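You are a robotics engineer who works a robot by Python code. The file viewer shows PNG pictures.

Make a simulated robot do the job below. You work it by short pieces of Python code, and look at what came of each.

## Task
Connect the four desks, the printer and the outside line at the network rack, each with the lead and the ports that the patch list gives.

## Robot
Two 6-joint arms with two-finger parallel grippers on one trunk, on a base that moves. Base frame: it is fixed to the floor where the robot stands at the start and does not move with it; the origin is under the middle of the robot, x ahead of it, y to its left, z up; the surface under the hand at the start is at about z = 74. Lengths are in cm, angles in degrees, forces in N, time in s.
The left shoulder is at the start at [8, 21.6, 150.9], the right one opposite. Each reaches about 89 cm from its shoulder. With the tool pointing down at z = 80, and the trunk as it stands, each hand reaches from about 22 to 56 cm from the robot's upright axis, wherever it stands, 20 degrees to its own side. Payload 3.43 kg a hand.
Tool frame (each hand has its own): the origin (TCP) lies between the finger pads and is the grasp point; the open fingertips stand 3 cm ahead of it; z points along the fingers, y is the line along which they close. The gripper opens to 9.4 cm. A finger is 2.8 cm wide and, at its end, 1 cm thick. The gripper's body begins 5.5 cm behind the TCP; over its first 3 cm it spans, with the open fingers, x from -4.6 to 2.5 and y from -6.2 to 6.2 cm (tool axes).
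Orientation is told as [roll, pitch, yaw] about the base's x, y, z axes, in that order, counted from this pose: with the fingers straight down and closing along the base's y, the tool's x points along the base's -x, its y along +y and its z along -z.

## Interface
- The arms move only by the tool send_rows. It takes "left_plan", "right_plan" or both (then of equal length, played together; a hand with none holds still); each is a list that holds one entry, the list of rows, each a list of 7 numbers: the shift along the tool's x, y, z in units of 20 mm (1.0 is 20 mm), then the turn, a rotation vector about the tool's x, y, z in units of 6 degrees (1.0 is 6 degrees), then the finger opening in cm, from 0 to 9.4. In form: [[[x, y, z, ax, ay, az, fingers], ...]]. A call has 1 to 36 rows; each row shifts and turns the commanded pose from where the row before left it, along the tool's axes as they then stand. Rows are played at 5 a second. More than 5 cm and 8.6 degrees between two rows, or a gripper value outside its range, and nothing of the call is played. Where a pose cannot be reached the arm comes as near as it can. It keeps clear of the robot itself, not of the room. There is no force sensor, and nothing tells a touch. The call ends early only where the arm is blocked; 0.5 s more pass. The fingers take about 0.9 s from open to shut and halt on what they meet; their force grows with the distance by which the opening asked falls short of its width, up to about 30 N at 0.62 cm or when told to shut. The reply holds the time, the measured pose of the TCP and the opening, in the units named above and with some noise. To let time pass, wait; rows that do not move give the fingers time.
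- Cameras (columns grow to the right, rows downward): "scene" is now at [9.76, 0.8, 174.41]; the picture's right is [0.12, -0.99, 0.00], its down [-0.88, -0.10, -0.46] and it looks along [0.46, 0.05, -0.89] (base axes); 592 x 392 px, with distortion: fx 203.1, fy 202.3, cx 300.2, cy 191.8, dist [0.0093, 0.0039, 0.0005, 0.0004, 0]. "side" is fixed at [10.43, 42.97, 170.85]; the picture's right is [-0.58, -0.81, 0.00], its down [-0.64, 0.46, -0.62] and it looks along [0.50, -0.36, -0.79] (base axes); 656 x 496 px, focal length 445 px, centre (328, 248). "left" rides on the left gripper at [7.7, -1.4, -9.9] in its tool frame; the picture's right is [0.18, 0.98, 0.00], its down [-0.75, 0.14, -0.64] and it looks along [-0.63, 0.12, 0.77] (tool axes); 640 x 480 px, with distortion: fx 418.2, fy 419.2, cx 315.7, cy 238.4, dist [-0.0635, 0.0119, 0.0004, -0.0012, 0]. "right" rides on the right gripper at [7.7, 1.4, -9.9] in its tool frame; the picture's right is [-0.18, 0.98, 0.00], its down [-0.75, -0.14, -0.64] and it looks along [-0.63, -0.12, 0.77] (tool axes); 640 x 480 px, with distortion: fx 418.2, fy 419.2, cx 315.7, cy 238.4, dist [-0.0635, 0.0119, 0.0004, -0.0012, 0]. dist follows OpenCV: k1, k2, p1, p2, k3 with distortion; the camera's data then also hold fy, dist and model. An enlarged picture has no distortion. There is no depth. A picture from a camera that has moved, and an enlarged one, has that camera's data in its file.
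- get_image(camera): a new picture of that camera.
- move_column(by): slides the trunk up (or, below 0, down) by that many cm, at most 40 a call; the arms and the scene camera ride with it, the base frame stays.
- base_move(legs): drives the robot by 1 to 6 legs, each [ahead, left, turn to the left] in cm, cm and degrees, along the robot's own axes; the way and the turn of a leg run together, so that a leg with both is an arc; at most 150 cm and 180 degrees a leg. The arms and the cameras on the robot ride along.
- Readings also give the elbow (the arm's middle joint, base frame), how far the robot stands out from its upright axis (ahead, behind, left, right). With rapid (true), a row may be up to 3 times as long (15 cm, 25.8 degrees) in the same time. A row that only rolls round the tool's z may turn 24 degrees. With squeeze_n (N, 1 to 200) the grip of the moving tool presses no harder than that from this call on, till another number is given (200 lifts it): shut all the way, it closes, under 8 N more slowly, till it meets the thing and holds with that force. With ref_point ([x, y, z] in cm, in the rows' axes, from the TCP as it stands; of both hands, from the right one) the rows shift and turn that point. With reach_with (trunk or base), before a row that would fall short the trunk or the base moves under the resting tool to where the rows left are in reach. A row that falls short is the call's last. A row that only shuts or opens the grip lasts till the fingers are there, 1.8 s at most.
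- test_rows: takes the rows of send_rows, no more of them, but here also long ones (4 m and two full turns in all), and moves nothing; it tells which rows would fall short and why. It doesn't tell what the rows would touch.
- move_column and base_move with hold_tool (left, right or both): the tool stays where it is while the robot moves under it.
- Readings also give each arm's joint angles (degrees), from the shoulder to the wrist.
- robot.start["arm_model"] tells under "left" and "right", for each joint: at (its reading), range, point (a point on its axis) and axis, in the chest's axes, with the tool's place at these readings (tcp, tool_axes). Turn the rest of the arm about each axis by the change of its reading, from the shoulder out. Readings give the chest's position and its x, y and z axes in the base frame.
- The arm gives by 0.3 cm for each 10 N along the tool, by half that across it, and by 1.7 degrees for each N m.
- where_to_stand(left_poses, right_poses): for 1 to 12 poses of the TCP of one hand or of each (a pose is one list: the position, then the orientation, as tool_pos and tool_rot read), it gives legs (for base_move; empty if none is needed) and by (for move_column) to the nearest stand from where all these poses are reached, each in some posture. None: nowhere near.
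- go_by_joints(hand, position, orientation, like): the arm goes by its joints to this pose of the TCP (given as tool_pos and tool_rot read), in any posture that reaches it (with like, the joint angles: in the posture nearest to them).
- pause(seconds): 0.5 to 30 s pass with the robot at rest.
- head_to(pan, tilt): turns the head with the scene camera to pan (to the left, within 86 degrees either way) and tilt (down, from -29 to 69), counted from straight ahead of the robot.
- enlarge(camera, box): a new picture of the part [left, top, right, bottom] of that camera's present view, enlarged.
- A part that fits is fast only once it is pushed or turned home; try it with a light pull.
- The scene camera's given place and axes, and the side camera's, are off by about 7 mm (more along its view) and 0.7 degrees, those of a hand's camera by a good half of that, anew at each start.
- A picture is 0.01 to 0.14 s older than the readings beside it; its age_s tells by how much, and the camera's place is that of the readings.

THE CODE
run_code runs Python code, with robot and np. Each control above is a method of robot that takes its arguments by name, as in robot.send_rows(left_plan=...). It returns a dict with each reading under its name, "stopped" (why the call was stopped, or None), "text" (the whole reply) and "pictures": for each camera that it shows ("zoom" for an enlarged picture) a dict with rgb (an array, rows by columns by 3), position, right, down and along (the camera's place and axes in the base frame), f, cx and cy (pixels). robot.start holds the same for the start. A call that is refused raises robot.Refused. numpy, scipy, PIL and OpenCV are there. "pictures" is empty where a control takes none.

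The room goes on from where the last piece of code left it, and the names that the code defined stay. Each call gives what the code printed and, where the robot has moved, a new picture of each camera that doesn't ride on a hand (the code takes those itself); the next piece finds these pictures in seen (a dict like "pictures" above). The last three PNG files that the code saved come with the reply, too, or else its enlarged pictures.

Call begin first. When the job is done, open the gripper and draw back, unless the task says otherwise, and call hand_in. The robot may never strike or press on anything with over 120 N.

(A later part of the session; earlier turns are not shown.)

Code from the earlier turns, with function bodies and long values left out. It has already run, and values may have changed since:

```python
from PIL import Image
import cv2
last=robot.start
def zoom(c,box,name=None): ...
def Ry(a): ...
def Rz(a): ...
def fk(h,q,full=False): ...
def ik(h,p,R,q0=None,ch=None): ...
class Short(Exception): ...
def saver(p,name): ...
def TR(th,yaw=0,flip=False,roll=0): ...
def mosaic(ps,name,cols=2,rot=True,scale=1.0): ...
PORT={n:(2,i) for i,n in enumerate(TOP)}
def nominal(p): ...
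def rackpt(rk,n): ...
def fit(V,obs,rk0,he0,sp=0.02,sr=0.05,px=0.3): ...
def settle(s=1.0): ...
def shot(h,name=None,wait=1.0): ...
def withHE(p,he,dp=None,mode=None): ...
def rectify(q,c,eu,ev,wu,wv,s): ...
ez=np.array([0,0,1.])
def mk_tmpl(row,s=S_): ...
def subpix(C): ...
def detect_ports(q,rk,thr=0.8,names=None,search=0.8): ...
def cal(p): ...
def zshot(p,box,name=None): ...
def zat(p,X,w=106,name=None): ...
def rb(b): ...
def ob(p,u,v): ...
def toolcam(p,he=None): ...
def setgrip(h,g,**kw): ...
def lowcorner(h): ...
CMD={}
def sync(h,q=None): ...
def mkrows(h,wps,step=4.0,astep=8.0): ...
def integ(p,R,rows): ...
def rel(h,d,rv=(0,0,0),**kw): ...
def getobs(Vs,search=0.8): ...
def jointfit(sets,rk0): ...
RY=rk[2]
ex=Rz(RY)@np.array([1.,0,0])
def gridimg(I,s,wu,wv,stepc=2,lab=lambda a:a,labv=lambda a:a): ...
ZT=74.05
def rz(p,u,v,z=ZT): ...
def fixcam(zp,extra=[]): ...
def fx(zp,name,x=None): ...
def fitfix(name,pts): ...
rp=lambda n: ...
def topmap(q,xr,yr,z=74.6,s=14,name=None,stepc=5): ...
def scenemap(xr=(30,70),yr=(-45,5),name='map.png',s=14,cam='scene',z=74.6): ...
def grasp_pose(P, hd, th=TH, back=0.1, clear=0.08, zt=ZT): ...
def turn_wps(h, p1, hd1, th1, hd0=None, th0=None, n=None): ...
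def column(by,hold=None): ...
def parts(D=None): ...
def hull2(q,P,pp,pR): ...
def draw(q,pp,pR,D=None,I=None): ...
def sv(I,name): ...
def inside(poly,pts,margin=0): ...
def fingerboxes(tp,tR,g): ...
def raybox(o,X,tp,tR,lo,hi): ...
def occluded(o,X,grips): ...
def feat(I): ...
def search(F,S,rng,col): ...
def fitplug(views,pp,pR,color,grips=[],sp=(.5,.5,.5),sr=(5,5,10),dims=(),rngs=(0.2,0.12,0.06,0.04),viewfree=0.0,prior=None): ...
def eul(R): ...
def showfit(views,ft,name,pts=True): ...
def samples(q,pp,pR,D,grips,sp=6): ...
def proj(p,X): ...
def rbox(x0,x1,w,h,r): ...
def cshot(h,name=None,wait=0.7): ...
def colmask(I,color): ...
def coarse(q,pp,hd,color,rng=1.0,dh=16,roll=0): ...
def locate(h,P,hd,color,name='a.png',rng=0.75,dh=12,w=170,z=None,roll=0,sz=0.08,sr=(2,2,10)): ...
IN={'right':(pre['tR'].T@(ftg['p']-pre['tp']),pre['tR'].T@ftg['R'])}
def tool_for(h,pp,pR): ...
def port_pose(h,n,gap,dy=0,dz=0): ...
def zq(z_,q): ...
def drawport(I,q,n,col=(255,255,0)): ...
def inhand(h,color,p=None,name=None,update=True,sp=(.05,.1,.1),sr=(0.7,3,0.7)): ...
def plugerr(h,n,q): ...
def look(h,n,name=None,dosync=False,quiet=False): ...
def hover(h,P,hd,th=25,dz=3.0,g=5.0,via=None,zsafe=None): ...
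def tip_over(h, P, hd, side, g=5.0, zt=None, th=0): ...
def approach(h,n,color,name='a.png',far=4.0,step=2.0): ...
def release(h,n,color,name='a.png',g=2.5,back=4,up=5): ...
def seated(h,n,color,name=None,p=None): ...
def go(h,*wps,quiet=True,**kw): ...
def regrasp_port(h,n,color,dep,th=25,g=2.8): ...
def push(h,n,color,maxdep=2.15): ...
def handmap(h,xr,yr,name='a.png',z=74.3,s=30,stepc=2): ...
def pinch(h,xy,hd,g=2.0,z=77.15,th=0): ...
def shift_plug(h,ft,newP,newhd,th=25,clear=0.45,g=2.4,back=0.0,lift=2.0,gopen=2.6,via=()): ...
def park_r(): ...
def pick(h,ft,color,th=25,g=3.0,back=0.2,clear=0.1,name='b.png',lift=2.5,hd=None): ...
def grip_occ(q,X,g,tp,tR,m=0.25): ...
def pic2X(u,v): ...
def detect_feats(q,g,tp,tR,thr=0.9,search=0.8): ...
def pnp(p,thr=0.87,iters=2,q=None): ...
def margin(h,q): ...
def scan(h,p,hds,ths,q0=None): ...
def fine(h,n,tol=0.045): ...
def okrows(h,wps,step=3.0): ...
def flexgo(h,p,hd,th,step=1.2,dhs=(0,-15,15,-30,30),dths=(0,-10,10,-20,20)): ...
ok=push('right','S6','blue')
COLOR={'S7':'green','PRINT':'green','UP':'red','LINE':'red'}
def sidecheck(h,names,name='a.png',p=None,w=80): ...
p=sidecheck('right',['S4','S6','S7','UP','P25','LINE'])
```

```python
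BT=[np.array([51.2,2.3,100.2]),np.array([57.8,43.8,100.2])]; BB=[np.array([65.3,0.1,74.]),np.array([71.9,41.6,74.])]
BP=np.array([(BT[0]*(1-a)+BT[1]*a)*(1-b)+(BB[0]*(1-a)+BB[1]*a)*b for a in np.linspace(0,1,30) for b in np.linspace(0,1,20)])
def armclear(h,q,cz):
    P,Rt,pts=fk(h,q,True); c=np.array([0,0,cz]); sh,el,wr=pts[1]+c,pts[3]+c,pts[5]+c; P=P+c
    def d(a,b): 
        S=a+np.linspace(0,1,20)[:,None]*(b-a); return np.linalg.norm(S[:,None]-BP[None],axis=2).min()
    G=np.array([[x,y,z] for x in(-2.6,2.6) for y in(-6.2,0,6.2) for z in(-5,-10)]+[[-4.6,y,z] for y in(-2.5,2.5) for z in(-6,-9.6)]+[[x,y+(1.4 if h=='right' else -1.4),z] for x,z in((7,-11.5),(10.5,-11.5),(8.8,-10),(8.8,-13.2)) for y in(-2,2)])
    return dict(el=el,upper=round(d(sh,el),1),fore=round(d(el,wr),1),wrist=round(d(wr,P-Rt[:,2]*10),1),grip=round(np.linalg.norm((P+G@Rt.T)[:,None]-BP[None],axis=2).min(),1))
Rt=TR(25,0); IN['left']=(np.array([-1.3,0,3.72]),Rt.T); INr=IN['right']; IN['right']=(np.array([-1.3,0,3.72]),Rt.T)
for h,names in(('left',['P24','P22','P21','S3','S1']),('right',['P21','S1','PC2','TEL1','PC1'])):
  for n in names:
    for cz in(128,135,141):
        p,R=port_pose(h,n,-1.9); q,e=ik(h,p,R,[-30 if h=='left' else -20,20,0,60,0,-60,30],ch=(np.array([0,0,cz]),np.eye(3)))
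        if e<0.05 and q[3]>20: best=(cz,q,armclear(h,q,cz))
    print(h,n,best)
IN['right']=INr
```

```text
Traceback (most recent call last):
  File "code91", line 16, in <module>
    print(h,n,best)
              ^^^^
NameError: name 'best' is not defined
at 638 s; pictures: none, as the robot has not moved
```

```python
for h,names in(('left',['P24','P22','P21','S3','S1']),('right',['P21','S1','PC2','TEL1','PC1'])):
  for n in names:
    best=None
    for cz in(116,122,128,135,141):
        p,R=port_pose(h,n,-1.9); q,e=ik(h,p,R,[-30 if h=='left' else -20,20,0,60,0,-60,30],ch=(np.array([0,0,cz]),np.eye(3)))
        if e<0.05 and q[3]>20: best=(cz,q,armclear(h,q,cz))
    print(h,n,best)
for cz in (124,130,136):
    p,R=grasp_pose([41.3,37.3],88); q,e=ik('right',p,R,[-55,40,0,50,0,-70,-30],ch=(np.array([0,0,cz]),np.eye(3))); print(cz,q,round(e,2),armclear('right',q,cz))
for cz in (141,150):
    p,R=grasp_pose([41.3,37.3],88); q,e=ik('left',p,R,[10,0,0,80,0,-70,80],ch=(np.array([0,0,cz]),np.eye(3))); print(cz,q,round(e,2),armclear('left',q,cz))
```

```text
left P24 (122, array([-39.12,  54.  ,   0.  ,  33.96, -15.47, -68.01,  39.13]), {'el': array([ 32.4 ,   1.69, 103.72]), 'upper': np.float64(19.1), 'fore': np.float64(12.4), 'wrist': np.float64(20.1), 'grip': np.float64(13.2)})
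left P22 (128, array([-33.12,  42.98,   0.  ,  44.4 , -13.3 , -65.96,  32.98]), {'el': array([ 30.93,   6.58, 104.04]), 'upper': np.float64(21.0), 'fore': np.float64(7.5), 'wrist': np.float64(12.8), 'grip': np.float64(5.8)})
left P21 (135, array([-29.82,  43.84,   0.  ,  29.67, -13.91, -51.71,  33.09]), {'el': array([ 32.06,   7.75, 111.45]), 'upper': np.float64(22.7), 'fore': np.float64(5.5), 'wrist': np.float64(9.4), 'grip': np.float64(2.6)})
left S3 (135, array([-33.12,  43.24,   0.  ,  43.01, -13.42, -64.85,  33.27]), {'el': array([ 31.02,   6.52, 111.16]), 'upper': np.float64(23.3), 'fore': np.float64(10.5), 'wrist': np.float64(14.5), 'grip': np.float64(7.6)})
left S1 (141, array([-26.31,  37.33,   0.  ,  42.85, -11.3 , -57.48,  27.21]), {'el': array([ 30.31,  10.51, 114.45]), 'upper': np.float64(26.2), 'fore': np.float64(7.6), 'wrist': np.float64(9.1), 'grip': np.float64(4.1)})
right P21 (141, array([-16.5 ,  33.1 ,   0.  ,  37.97, -11.11, -47.93,  25.55]), {'el': array([ 29.92, -15.07, 112.68]), 'upper': np.float64(30.2), 'fore': np.float64(10.2), 'wrist': np.float64(9.4), 'grip': np.float64(2.6)})
right S1 (141, array([-20.36,  30.99,   0.  ,  53.97, -11.03, -62.28,  26.82]), {'el': array([ 28.44, -13.97, 111.86]), 'upper': np.float64(30.3), 'fore': np.float64(9.5), 'wrist': np.float64(9.1), 'grip': np.float64(1.6)})
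right PC2 (141, array([-18.46,  28.33,   0.  ,  70.12,  -9.31, -75.23,  22.26]), {'el': array([ 27.37, -15.09, 110.88]), 'upper': np.float64(31.4), 'fore': np.float64(14.7), 'wrist': np.float64(12.9), 'grip': np.float64(3.5)})
right TEL1 (141, array([-22.21,  31.24,   0.  ,  65.27, -10.9 , -73.98,  26.41]), {'el': array([ 28.3 , -13.27, 111.96]), 'upper': np.float64(30.1), 'fore': np.float64(13.0), 'wrist': np.float64(11.4), 'grip': np.float64(0.7)})
right PC1 (141, array([-25.74,  34.83,   0.  ,  59.12, -12.43, -72.17,  30.56]), {'el': array([ 29.35, -11.26, 113.39]), 'upper': np.float64(28.9), 'fore': np.float64(12.3), 'wrist': np.float64(10.9), 'grip': np.float64(0.5)})
124 [-55.31  39.67   0.    52.53  13.95 -71.31 -34.73] 0.0 {'el': array([22.76, -0.2 , 98.49]), 'upper': np.float64(28.6), 'fore': np.float64(14.5), 'wrist': np.float64(14.5), 'grip': np.float64(13.6)}
130 [-55.31  43.3    0.    34.79  15.68 -57.66 -38.72] 0.0 {'el': array([ 23.65,   1.08, 106.19]), 'upper': np.float64(28.2), 'fore': np.float64(14.5), 'wrist': np.float64(14.5), 'grip': np.float64(13.6)}
136 [-55.58  48.98   0.    12.47  19.66 -39.38 -44.86] 1.68 {'el': array([ 24.8 ,   2.99, 115.03]), 'upper': np.float64(30.3), 'fore': np.float64(15.4), 'wrist': np.float64(15.4), 'grip': np.float64(13.8)}
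141 [  7.68  -1.98   0.    82.91 -25.23 -77.72  85.07] 0.0 {'el': array([ 10.4 ,  21.89, 104.67]), 'upper': np.float64(43.6), 'fore': np.float64(14.5), 'wrist': np.float64(14.5), 'grip': np.float64(13.6)}
150 [  7.68   5.2    0.    56.63 -28.55 -60.65  94.28] 0.0 {'el': array([ 14.88,  22.49, 114.26]), 'upper': np.float64(41.5), 'fore': np.float64(14.5), 'wrist': np.float64(14.5), 'grip': np.float64(13.6)}
at 638 s; pictures: none, as the robot has not moved
```

```python
go('left',([40,38,98],TR(10,-20)),([41.3,40,86],TR(0,-91)),g=6)
ft=locate('left',[41.3,37.3],89,'yellow',sr=(10,3,10),w=220)
```

```text
plug [41.43 37.4  74.65] [ 1.12  0.01 86.96] [68] 1.0
at 642 s; pictures: scene, side, a.png
```

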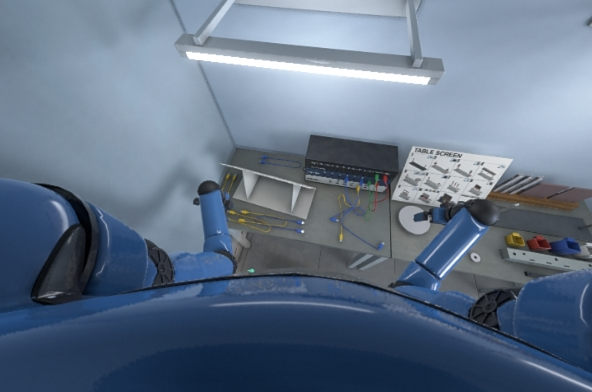

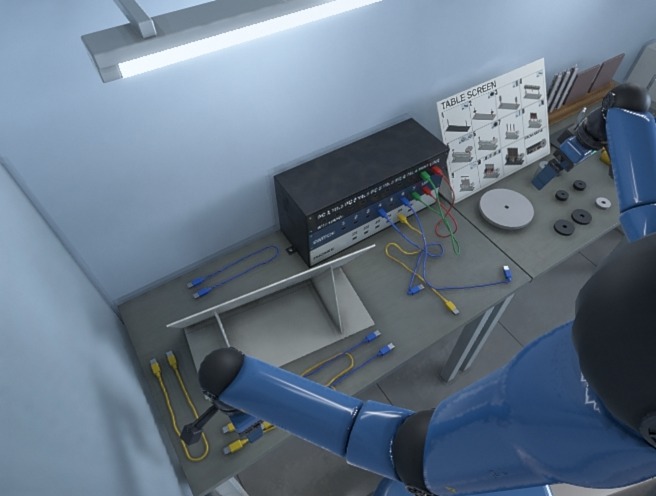

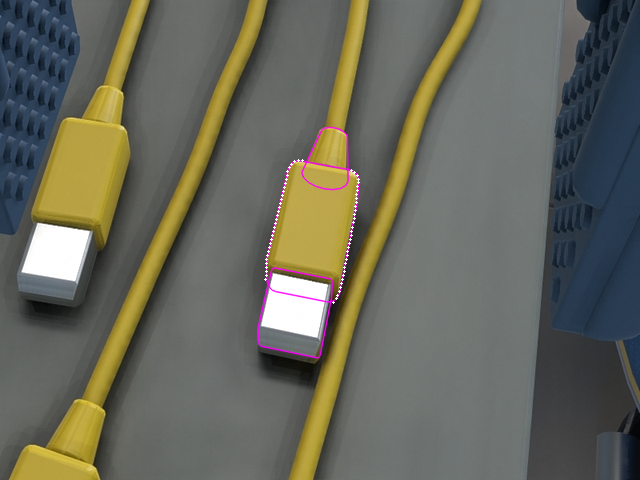

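```python
def top_pose(P,hd,clear,zt,flip):
    c=np.array([P[0],P[1],0])-Rz(hd)@np.array([1.2,0,0]); c[2]=zt+clear+3.0
    return c,TR(0,hd+(180 if flip else 0))
P0=ft['p'].copy(); zt=P0[2]-0.6
rel('left',[0,0,6]); column(-9,None)
p,R=top_pose(P0,87,0.6,zt,True)
go('left',(p+[0,0,3],R),g=2.4); setgrip('left',2.4); go('left',(p,R),step=0.8,quiet=False)
print(setgrip('left',0))
go('left',(p+[0,-1,4],R),step=1)
go('left',*turn_wps('left',[40,24,90],-10,0),step=1.5)
go('left',*turn_wps('left',[41,8,87],70,0),step=1.5)
p2,R2=top_pose([42.5,-7],-82,0.65,zt,True)
go('left',(p2+[0,2,3],R2),step=1.2); go('left',(p2,R2),step=0.7,quiet=False)
setgrip('left',3.0); go('left',(p2+[0,0,6],R2),([38,20,98],TR(12,30)),([40,38,102],TR(22,10))); settle()
scenemap((32,62),(-16,50),s=13,name='a.png');
```

```text
[0.01, -0.03, 141.3]
left: [41.22, 40.0, 83.03] [-0.1, -0.2, -91.0] g=6.03 j=[29.1, 3.7, 0.0, 89.8, 0.1, -93.5, -120.1]
right: [41.84, -44.07, 93.08] [0.0, -15.1, -0.3] g=9.36 j=[38.2, 2.5, 0.0, 107.8, 9.2, -98.1, -35.6]
left: [41.41, 36.07, 77.81] [-0.1, -0.1, -93.0] g=2.39 j=[23.6, 2.5, 0.0, 81.5, 0.1, -84.1, -116.6] err [ 0.04 -0.13  0.16] 0.1
1.29
left: [42.2, -5.94, 77.78] [-0.1, -0.1, 98.0] g=1.29 j=[-38.9, 15.4, 0.0, 64.7, -0.1, -80.0, 136.9] err [-0.13 -0.13  0.08] 0.1
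at 666 s; pictures: scene, side, a.png
```

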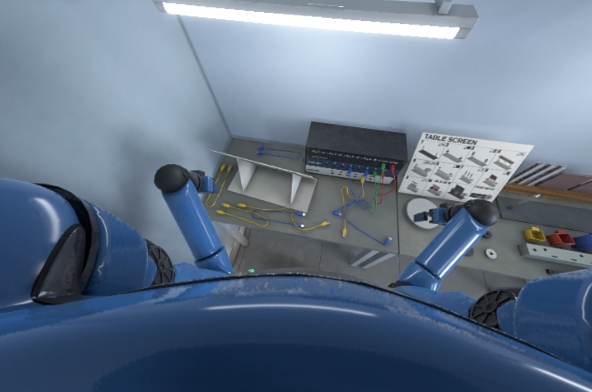

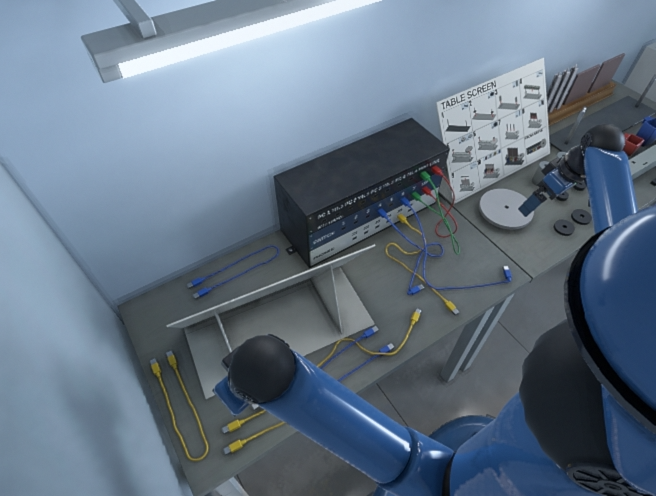

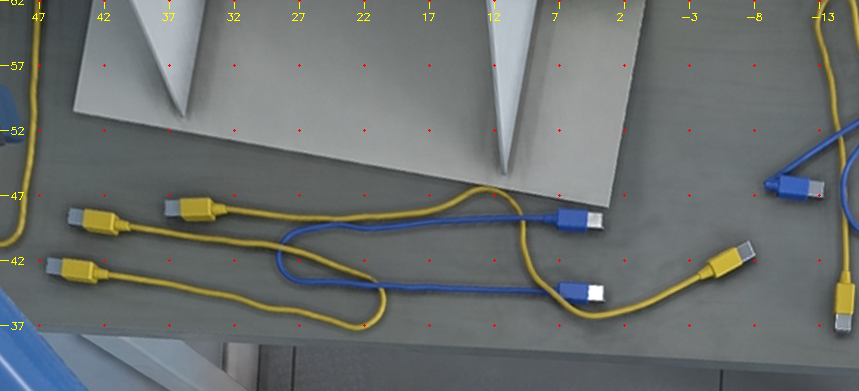

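```python
def inhand(h,color,p=None,name=None,update=True,sp=(.05,.04,.1),sr=(0.3,3,0.3)):
    p=p or cshot(h); ip,iR=IN[h]; e=eul(TR(25,0)@iR)
    ip=ip.copy(); ip[1]=0.03 if h=='right' else 0.0; iR=TR(25,0).T@Rz(0.2)@Ry(e[1])
    pp=p['tp']+p['tR']@ip; pR=p['tR']@iR
    z_=zat(p,pp-pR[:,0]*1.0,130); q=cal(z_)
    ft=fitplug([q],pp,pR,color,grips=[(p['tp'],p['tR'],1.35)],sp=sp,sr=sr,rngs=(0.15,0.08,0.05))
    ip,iR=p['tR'].T@(ft['p']-p['tp']),p['tR'].T@ft['R']
    print('inhand',ip,eul(TR(25,0)@iR),'moved',pR.T@(ft['p']-pp),ft['n'],round(ft['inl'],2))
    if update: IN[h]=(ip,iR)
    if name: showfit([q],ft,name)
    return z_
go('right',([46,-20,95],TR(15,-20)))
hover('right',[42.4,-6.8],-62)
ft=locate('right',[42.4,-6.8],-62,'yellow',sr=(10,3,10))
if ft['inl']>0.9 and abs(eul(ft['R'])[0])<6:
    pick('right',ft,'yellow')
    go('right',([43,-10,90],TR(25,-65)),([44,-20,97],TR(22,-65)),step=1.2)
    go('right',([45,-32,97],TR(22,-60)),step=1.2); settle()
    zoom('side',[300,230,500,380],'c.png')
```

```text
plug [42.34 -6.53 75.  ] [ 19.76  -0.05 -62.19] [98] 0.97
at 670 s; pictures: scene, side, a.png
```

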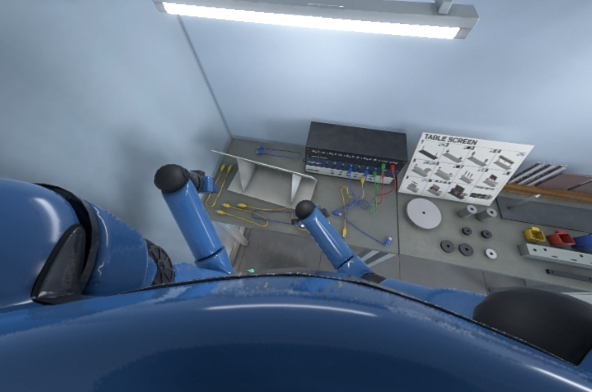

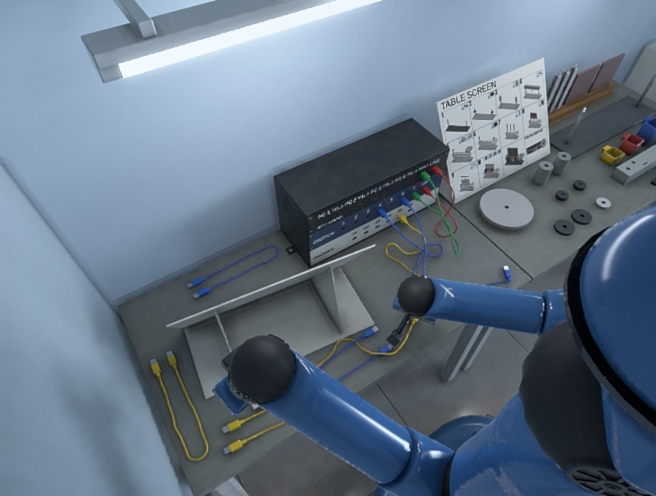

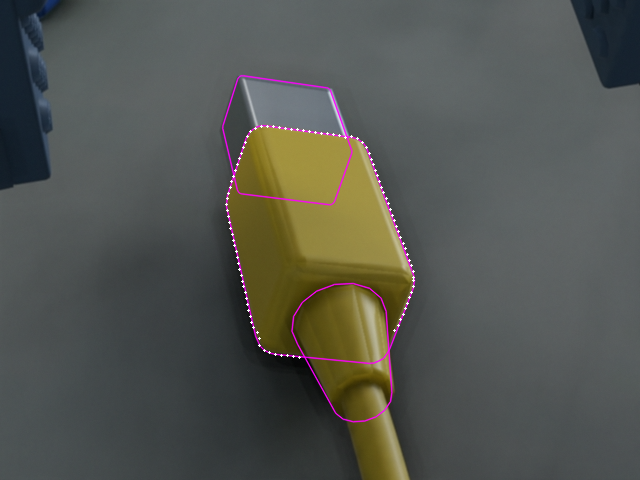

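```python
def pick(h,ft,color,th=25,g=3.0,back=0.2,clear=0.1,name='b.png',lift=2.5,hd=None):
    e0=eul(ft['R']); hd=e0[2] if hd is None else hd; r_=np.radians(abs(e0[0]))
    zt=ft['p'][2]-(0.6*np.cos(r_)+0.7*np.sin(r_)); zt=float(np.clip(zt,ZT-0.15,ZT+0.12))
    p,R=grasp_pose(ft['p'],hd,th,zt=zt,back=back,clear=clear)
    p=p+ (lambda c,l:l*((c-np.array([ft['p'][0],ft['p'][1],0]))@l))(ft['p']-ft['R'][:,0]*1.6,Rz(hd)@np.array([0,1.,0]))
    go(h,(p+[0,0,2.0],R),g=g,step=1.5); setgrip(h,g)
    go(h,(p,R),step=0.8)
    pre=cshot(h); zp=cal(zat(pre,ft['p']-ft['R'][:,0],130))
    f2=fitplug([zp],ft['p'],ft['R'],color,grips=[(pre['tp'],pre['tR'],g)],sp=(.2,.2,.1),sr=(3,2,3),rngs=(0.2,0.1,0.05))
    ip,iR=pre['tR'].T@(f2['p']-pre['tp']),pre['tR'].T@f2['R']
    e=eul(TR(th,0)@iR); d=TR(th,0)@(ip-np.array([-1.4,0,3.0]))
    print('pre-grasp',ip,e,'ahead of corner',round(d[0],2),'below',round(-d[2],2),f2['n'],round(f2['inl'],2))
    IN[h]=(ip,TR(th,0).T@Ry(e[1]*0.5))
    w=setgrip(h,0.0); rel(h,[0,0,lift],step=1.0); print('width',w,last[h+'_grip_width'])
    inhand(h,color,name=name,sp=(.05,.04,.1 if abs(e0[0])<6 else .2))
pick('right',ft,'yellow')
go('right',([43,-10,90],TR(25,-65)),([44,-20,97],TR(22,-65)),step=1.2)
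go('right',([45,-32,97],TR(22,-60)),step=1.2); settle()
zoom('side',[300,230,500,380],'c.png');
```

```text
pre-grasp [-1.44 -0.05  3.6 ] [19.77  0.03 -0.54] ahead of corner 0.29 below 0.52 [127] 0.94
width 1.3 1.3
inhand [-1.36  0.03  3.8 ] [-0.06 -0.9  -0.12] moved [ 0.01 -0.   -0.22] [61] 0.72
at 684 s; pictures: scene, side, b.png, c.png
```

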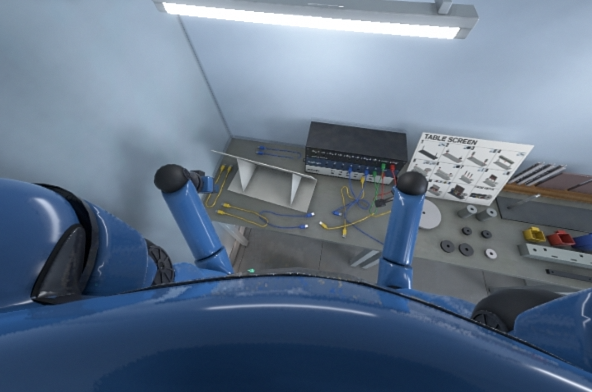

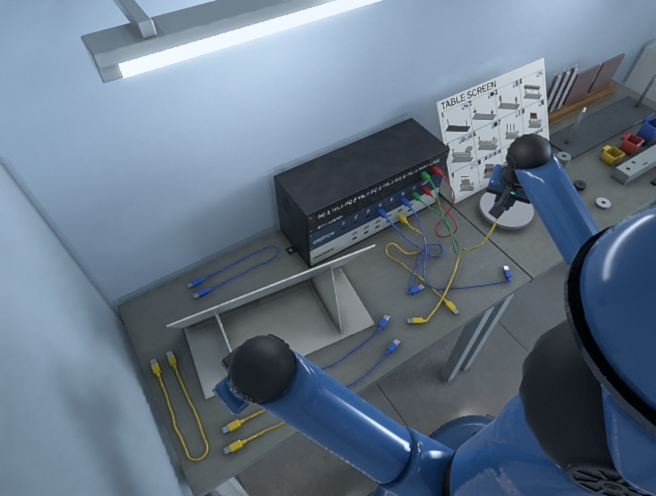

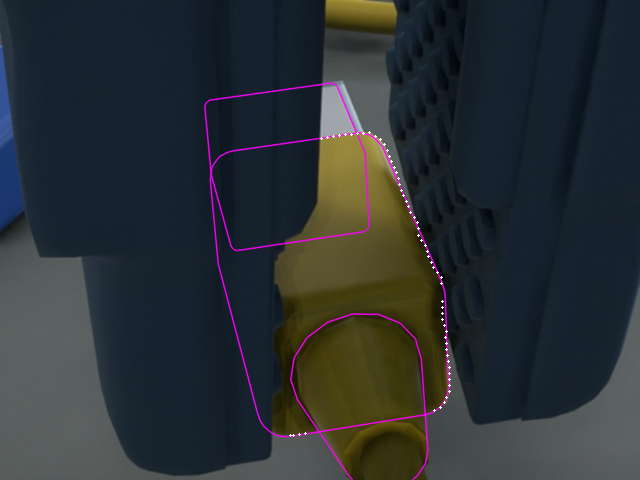

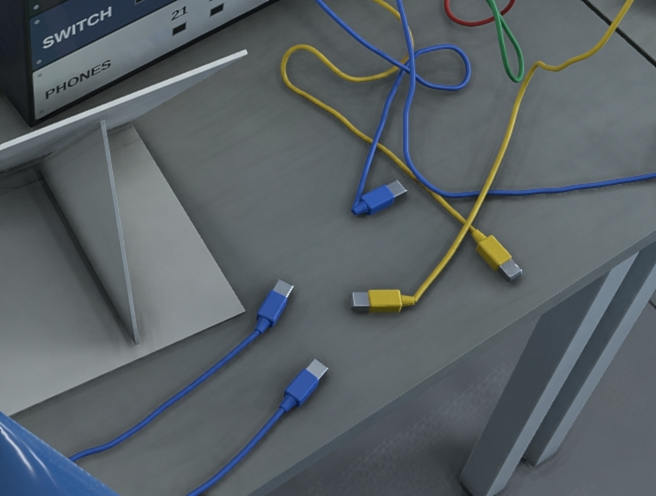

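```python
go('right',*turn_wps('right',[53,-19,95],RY,25),step=1.5)
inhand('right','yellow')
go('right',port_pose('right','P24',3.5,dz=9),step=1.5); look('right','P24',dosync=True)
go('right',port_pose('right','P24',2.5,dz=3),step=1.0); cshot('right','c.png')
approach('right','P24','yellow',far=2.0,step=1.0); fine('right','P24');
```

```text
inhand [-1.36  0.02  3.8 ] [ 0.03 -0.88  0.16] moved [-0.   -0.01  0.  ] [21] 0.95
tip [-3.52  0.13  8.8 ] [0.04 0.23 0.29] true-cmd [-0.    0.11 -0.18] n (6, 8) 0.03
inhand [-1.36  0.02  3.8 ] [ 0.01 -1.18  0.19] moved [-0.   -0.01 -0.  ] [22] 1.0
tip [-1.4  -0.05  0.06] [-0.   -0.17 -0.11] true-cmd [-0.09 -0.04  0.06] n (2, 2) 0.05
tip [-0.47  0.02  0.02] [ 0.04 -0.24 -0.07] true-cmd [0.12 0.02 0.  ] n (3, 1) 0.01
tip [-0.29 -0.04 -0.03] [ 0.03 -0.23 -0.09] true-cmd [-0.   -0.04 -0.05] n (3, 1) 0.01
fine [-0.29 -0.04 -0.03]
at 699 s; pictures: scene, side, c.png, a.png
```

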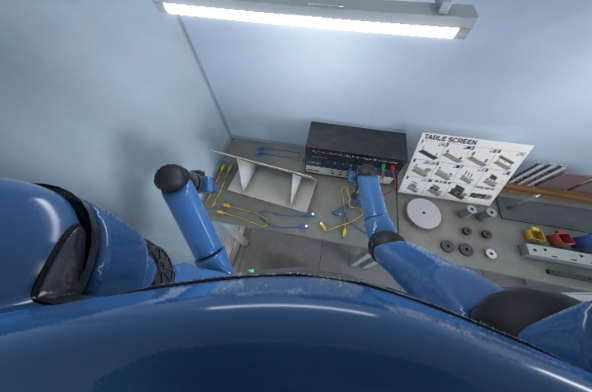

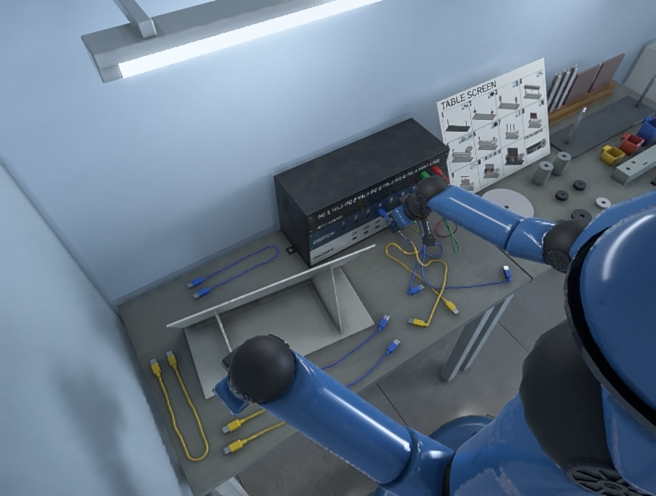

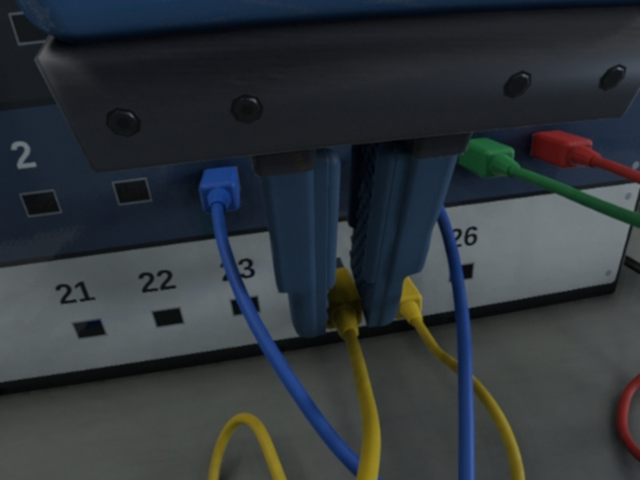

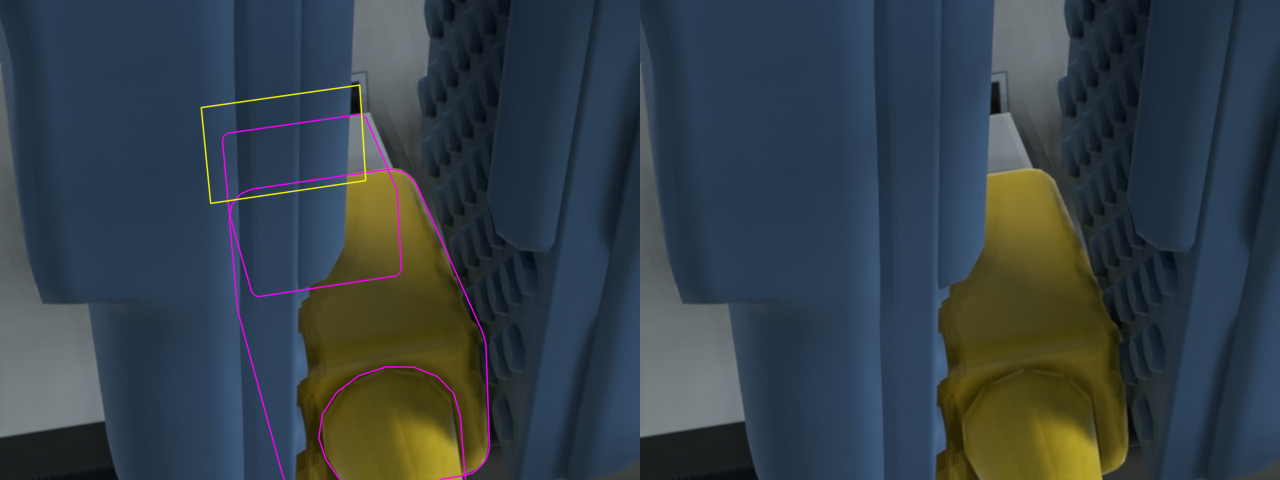

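```python
fine('right','P24',tol=0.03)
ok=push('right','P24','yellow'); print(ok)
if ok:
    setgrip('right',2.2); tp,tR=CMD['right']
    go('right',(tp-ex*0.8+ez*0.8,None),(tp-ex*3+ez*4,None),(tp-ex*6+ez*11,None),step=1.2)
    setgrip('right',6); seated('right','P24','yellow','a.png')
    go('right',([52,-24,100],None),([42,-44,98],TR(15,0))); scenemap((30,70),(-41,9),s=15)
```

```text
fine [-0.26 -0.03  0.  ]
tip [ 0.47  0.02 -0.05] [ 0.06 -0.01 -0.06] true-cmd [-0.08  0.02 -0.05] n (3, 1) 0.01
 cmd 1.2 tip [ 0.71  0.01 -0.05]
 cmd 1.5 tip [ 1.15  0.01 -0.04]
 cmd 1.75 tip [ 1.16  0.01 -0.04]
 pull test tip [ 1.15  0.01 -0.04] deflection 0.22
inhand [-1.4   0.04  3.73] [-0.09 -4.59 -0.02] moved [0.02 0.01 0.08] [61] 0.9
True
seated P24 [0.05 0.   0.02] [ 0.44 -3.51 -0.03] [91]
at 719 s; pictures: scene, side, a.png, map.png
```

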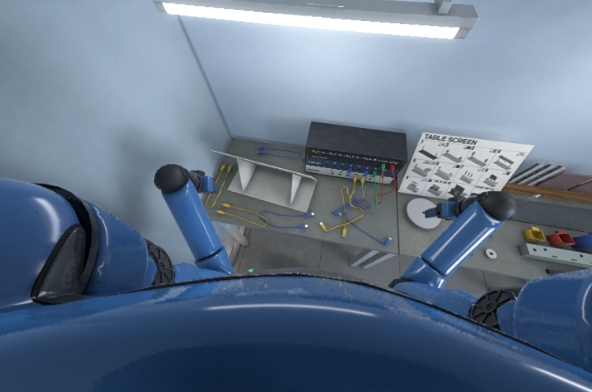

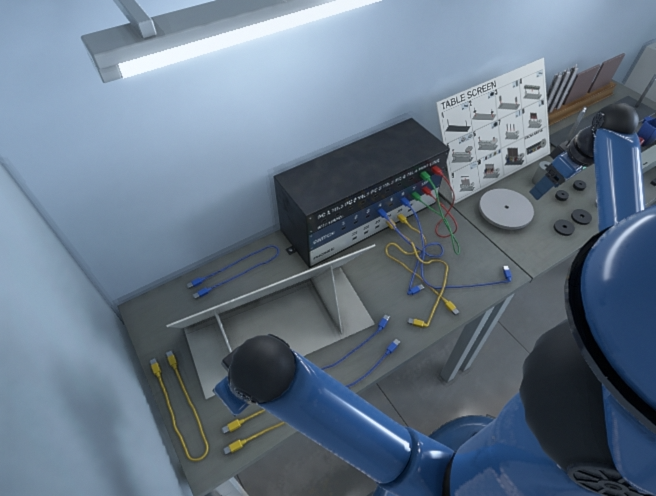

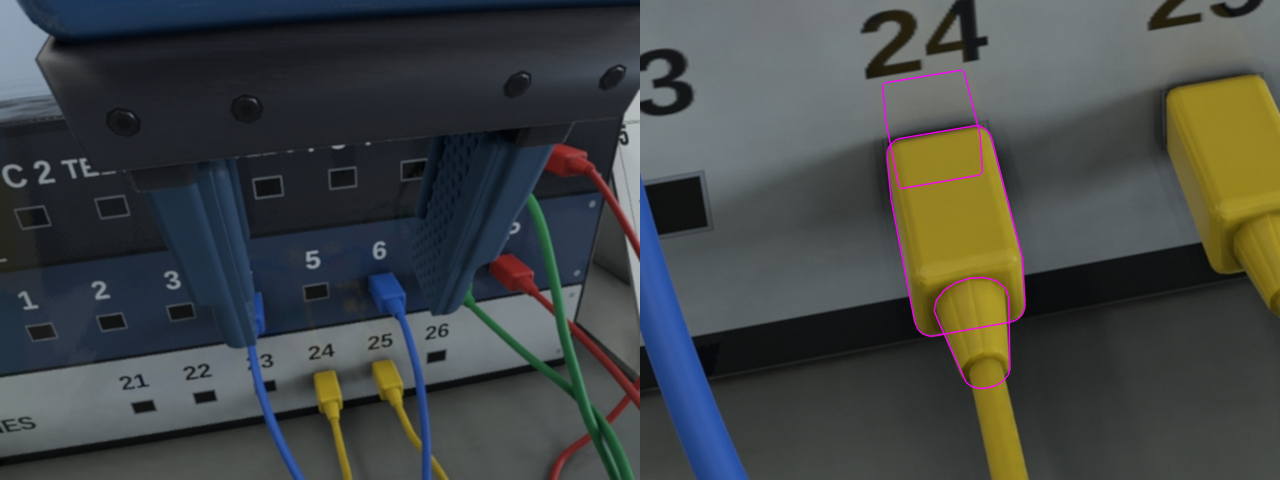

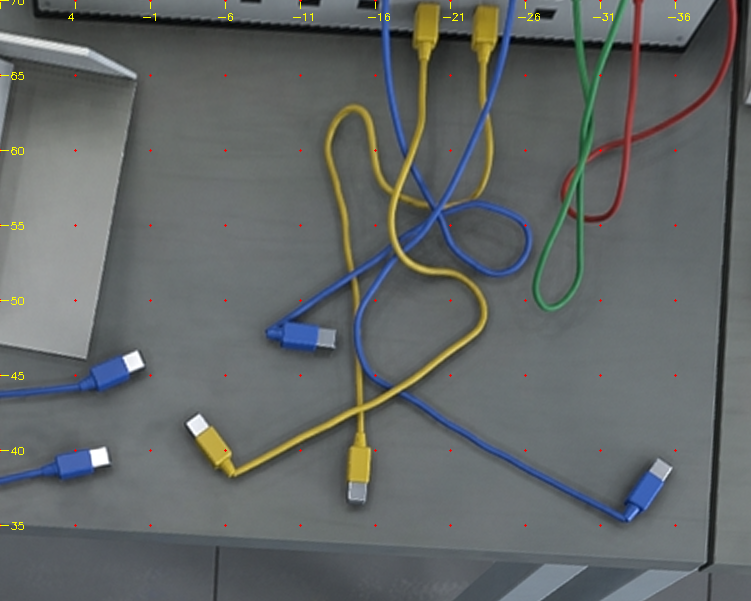

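```python
go('right',([52,-22,102],TR(25,-30)),([61.5,-10,96],TR(22,-75)),g=9.4)
p=sidecheck('right',['P24','P25','S4'],w=70); saver(p,'b.png')
```

```text
P24 [ 0.04 -0.09 -0.06] [121] 0.98
P25 [ 0.07 -0.15 -0.08] [126] 0.91
S4 [ 0.11 -0.12 -0.07] [180] 0.98
at 723 s; pictures: scene, side, a.png, b.png
```

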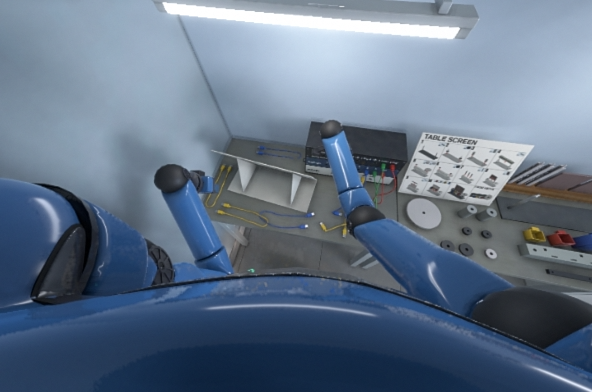

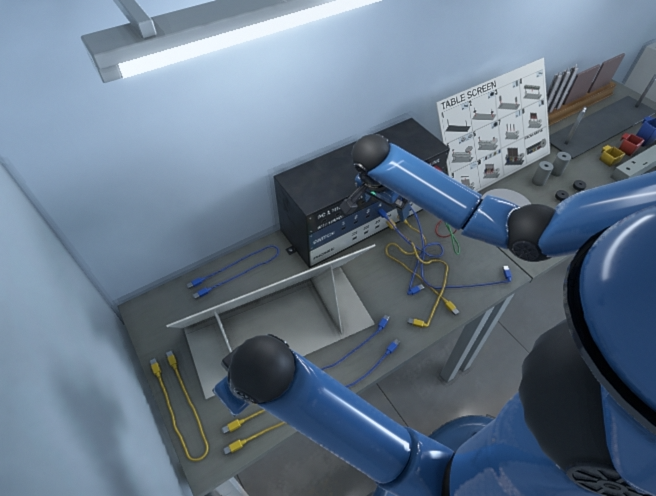

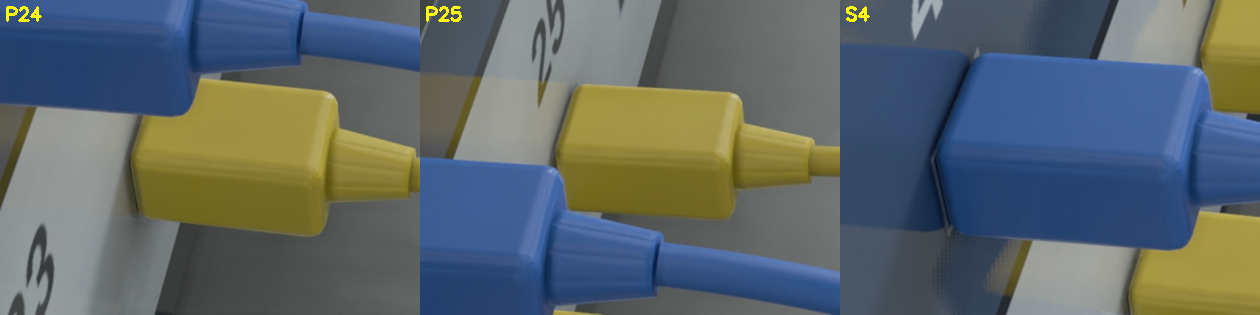

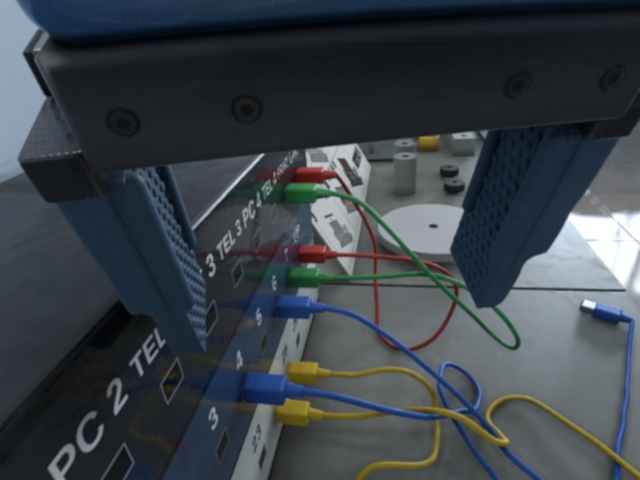

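```python
go('right',([56,-16,100],TR(25,-30)),([56,-18.5,96],TR(25,RY)),g=2.3)
regrasp_port('right','P24','yellow',1.2,g=2.3)
inhand('right','yellow',name='b.png')
for dep in (1.5,1.75,1.95):
    go('right',port_pose('right','P24',-dep),step=0.25,test=False,quiet=None); q,e=look('right','P24',quiet=True); print(' cmd',dep,'tip',e[0],e[1])
inhand('right','yellow',update=False)
d0=e[0][0]
go('right',port_pose('right','P24',-d0),test=False)
setgrip('right',2.2); tp,tR=CMD['right']
go('right',(tp-ex*0.8+ez*0.8,None),(tp-ex*3+ez*4,None),(tp-ex*6+ez*11,None),step=1.2)
setgrip('right',6); seated('right','P24','yellow','a.png'); seated('right','P25','yellow')
```

```text
w 1.32
inhand [-1.5   0.04  3.5 ] [-0.06 -1.75 -0.01] moved [ 0.    0.01 -0.06] [59] 0.95
tip [1.19 0.05 0.08] [-0.13 -2.21  0.19] true-cmd [-0.02  0.04  0.08] n (3, 1) 0.01
inhand [-1.5   0.03  3.51] [ 0.01 -1.6   0.13] moved [ 0. -0. -0.] [18] 0.94
 cmd 1.5 tip [1.21 0.04 0.06] [-0.12 -0.02  0.24]
 cmd 1.75 tip [1.21 0.04 0.06] [-0.16  0.07  0.21]
 cmd 1.95 tip [1.22 0.04 0.06] [-0.15  0.37  0.28]
inhand [-1.5   0.02  3.51] [ 0.02 -1.56  0.13] moved [ 0.   -0.01 -0.  ] [17] 1.0
seated P24 [0.12 0.02 0.01] [-0.4  -2.23  0.5 ] [90]
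seated P25 [ 0.1  -0.01  0.01] [-0.08 -1.49  0.29] [90]
at 744 s; pictures: scene, side, b.png, a.png
```

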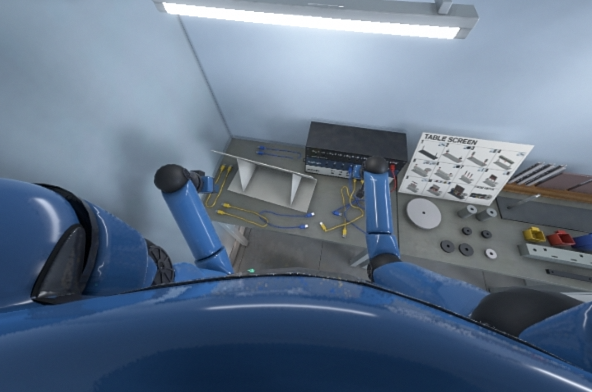

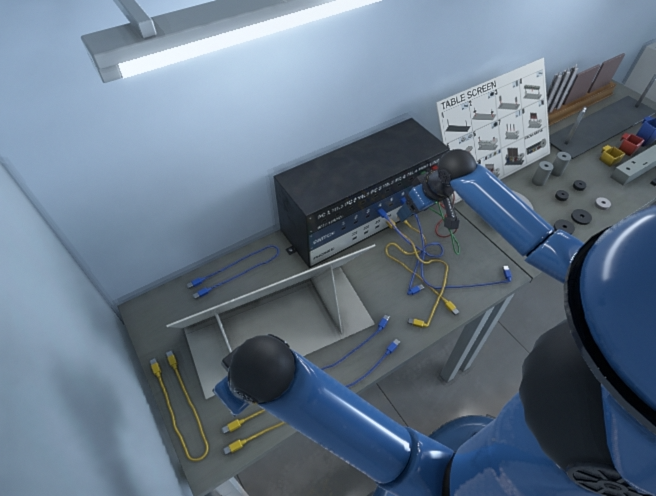

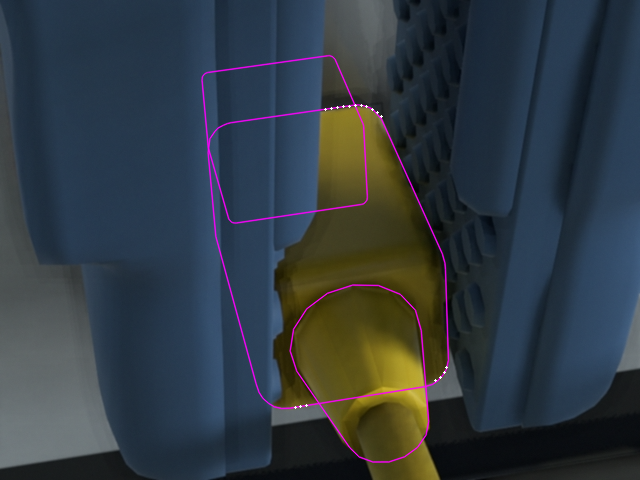

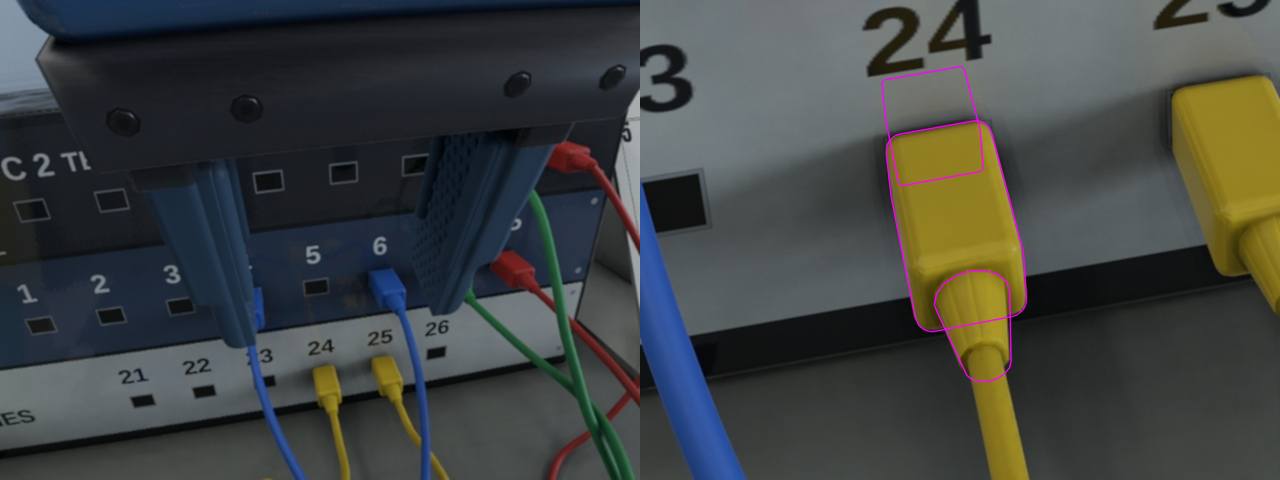

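```python
def auto_pick(h,P,hd,color,th=25,g=3.0,**kw):
    hover(h,P,hd,th)
    ft=locate(h,P,hd,color,sr=(15,3,10),name='c.png')
    e=eul(ft['R'])
    if ft['inl']>0.88 and abs(e[0])<24 and abs(e[1])<6 and ft['n'][0]>60:
        pick(h,ft,color,th=th,g=g,**kw); return ft,True
    print('not picked'); return ft,False
go('right',([52,-16,96],TR(20,10)))
ft,ok=auto_pick('right',[41.3,-4.5],38,'yellow')
if ok:
    go('right',([44,-10,90],TR(25,25)),([52,-22,96],TR(25,RY)),step=1.5)
    approach('right','TEL4','yellow'); fine('right','TEL4')
```

```text
plug [41.18 -4.37 74.68] [ 0.92 -0.54 36.24] [99] 1.0
pre-grasp [-1.31  0.06  3.71] [ 0.41 -0.57 -0.3 ] ahead of corner 0.21 below 0.68 [132] 1.0
width 1.27 1.27
inhand [-1.31  0.05  3.69] [0.01 0.14 0.21] moved [-0.01  0.02  0.02] [63] 0.9
inhand [-1.33  0.04  3.67] [ 0.   -1.23 -0.1 ] moved [0.01 0.01 0.02] [62] 0.89
tip [-1.35  0.03  0.08] [-0.15 -1.54 -0.18] true-cmd [-0.07  0.05  0.02] n (6, 13) 0.1
tip [-0.6   0.02  0.01] [-0.07 -0.17  0.16] true-cmd [-0.01  0.01  0.  ] n (6, 14) 0.1
tip [-0.29 -0.02 -0.02] [-0.07 -0.17  0.15] true-cmd [-0.   -0.03 -0.03] n (6, 13) 0.1
fine [-0.3  -0.02 -0.01]
at 764 s; pictures: scene, side, c.png, b.png, a.png
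```

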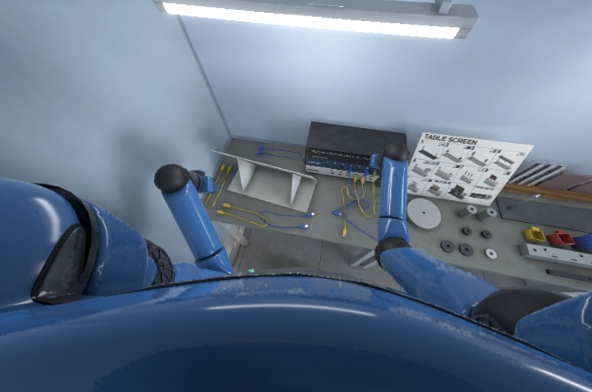

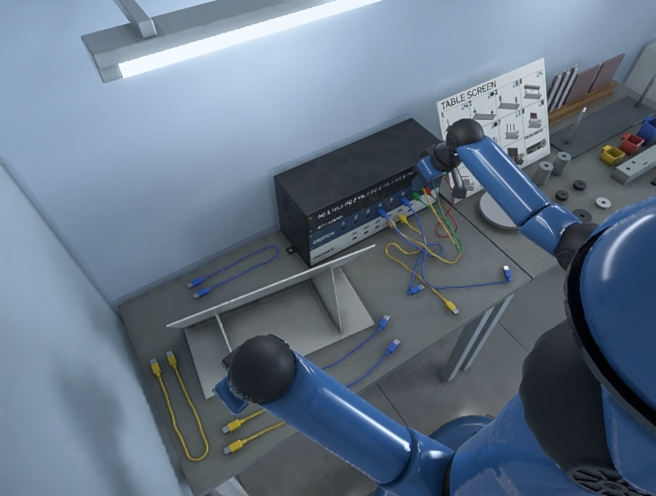

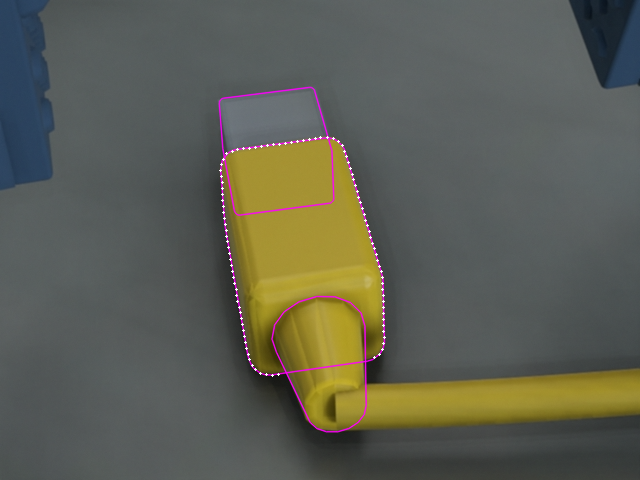

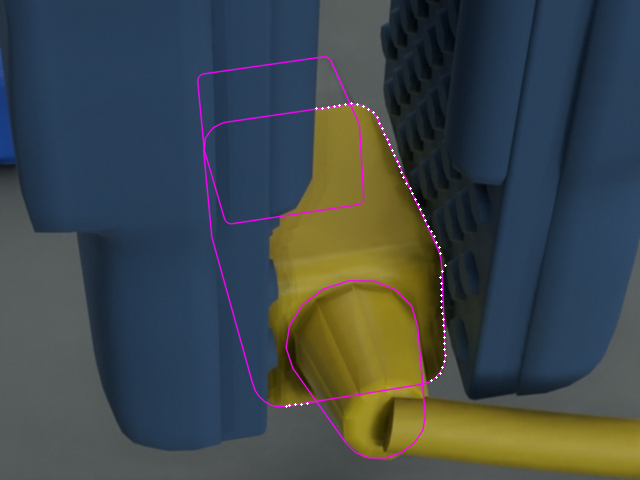

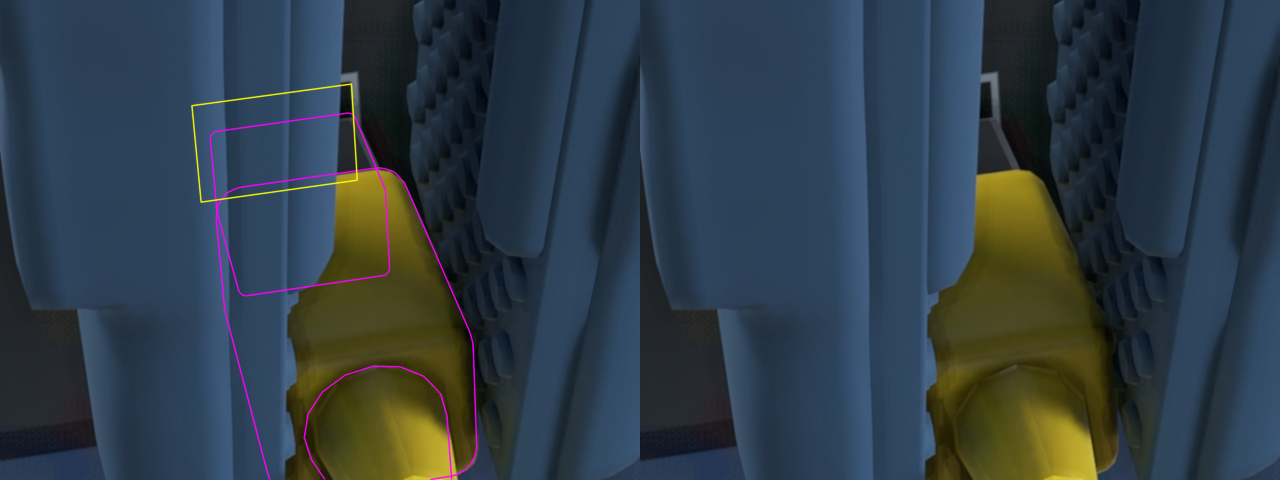

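```python
def finish(n,color,back=4,up=6,g=2.3,mapx=(30,70),mapy=(-41,9)):
    ok=push('right',n,color); print('pushed',ok)
    if ok:
        release('right',n,color,back=back,up=up,g=g)
        p=CMD['right'][0]; go('right',([54,min(p[1],-10),max(p[2],101)],None),([42,-44,100],TR(15,0))); scenemap(mapx,mapy,s=15)
    return ok
finish('TEL4','yellow');
```

```text
tip [0.46 0.   0.05] [-0.07 -0.24  0.16] true-cmd [-0.11  0.    0.04] n (5, 15) 0.11
 cmd 1.2 tip [0.74 0.   0.06]
 cmd 1.5 tip [1.13 0.01 0.05]
 cmd 1.75 tip [1.19 0.01 0.04]
 cmd 1.9 tip [1.2  0.02 0.04]
 pull test tip [1.19 0.02 0.05] deflection 0.22
inhand [-1.32  0.03  3.66] [ 0.01 -1.28  0.29] moved [-0.01 -0.    0.  ] [20] 0.9
pushed True
seated TEL4 [0.05 0.02 0.04] [ 3.51 -1.21  0.91] [98]
at 780 s; pictures: scene, side, a.png, map.png
```

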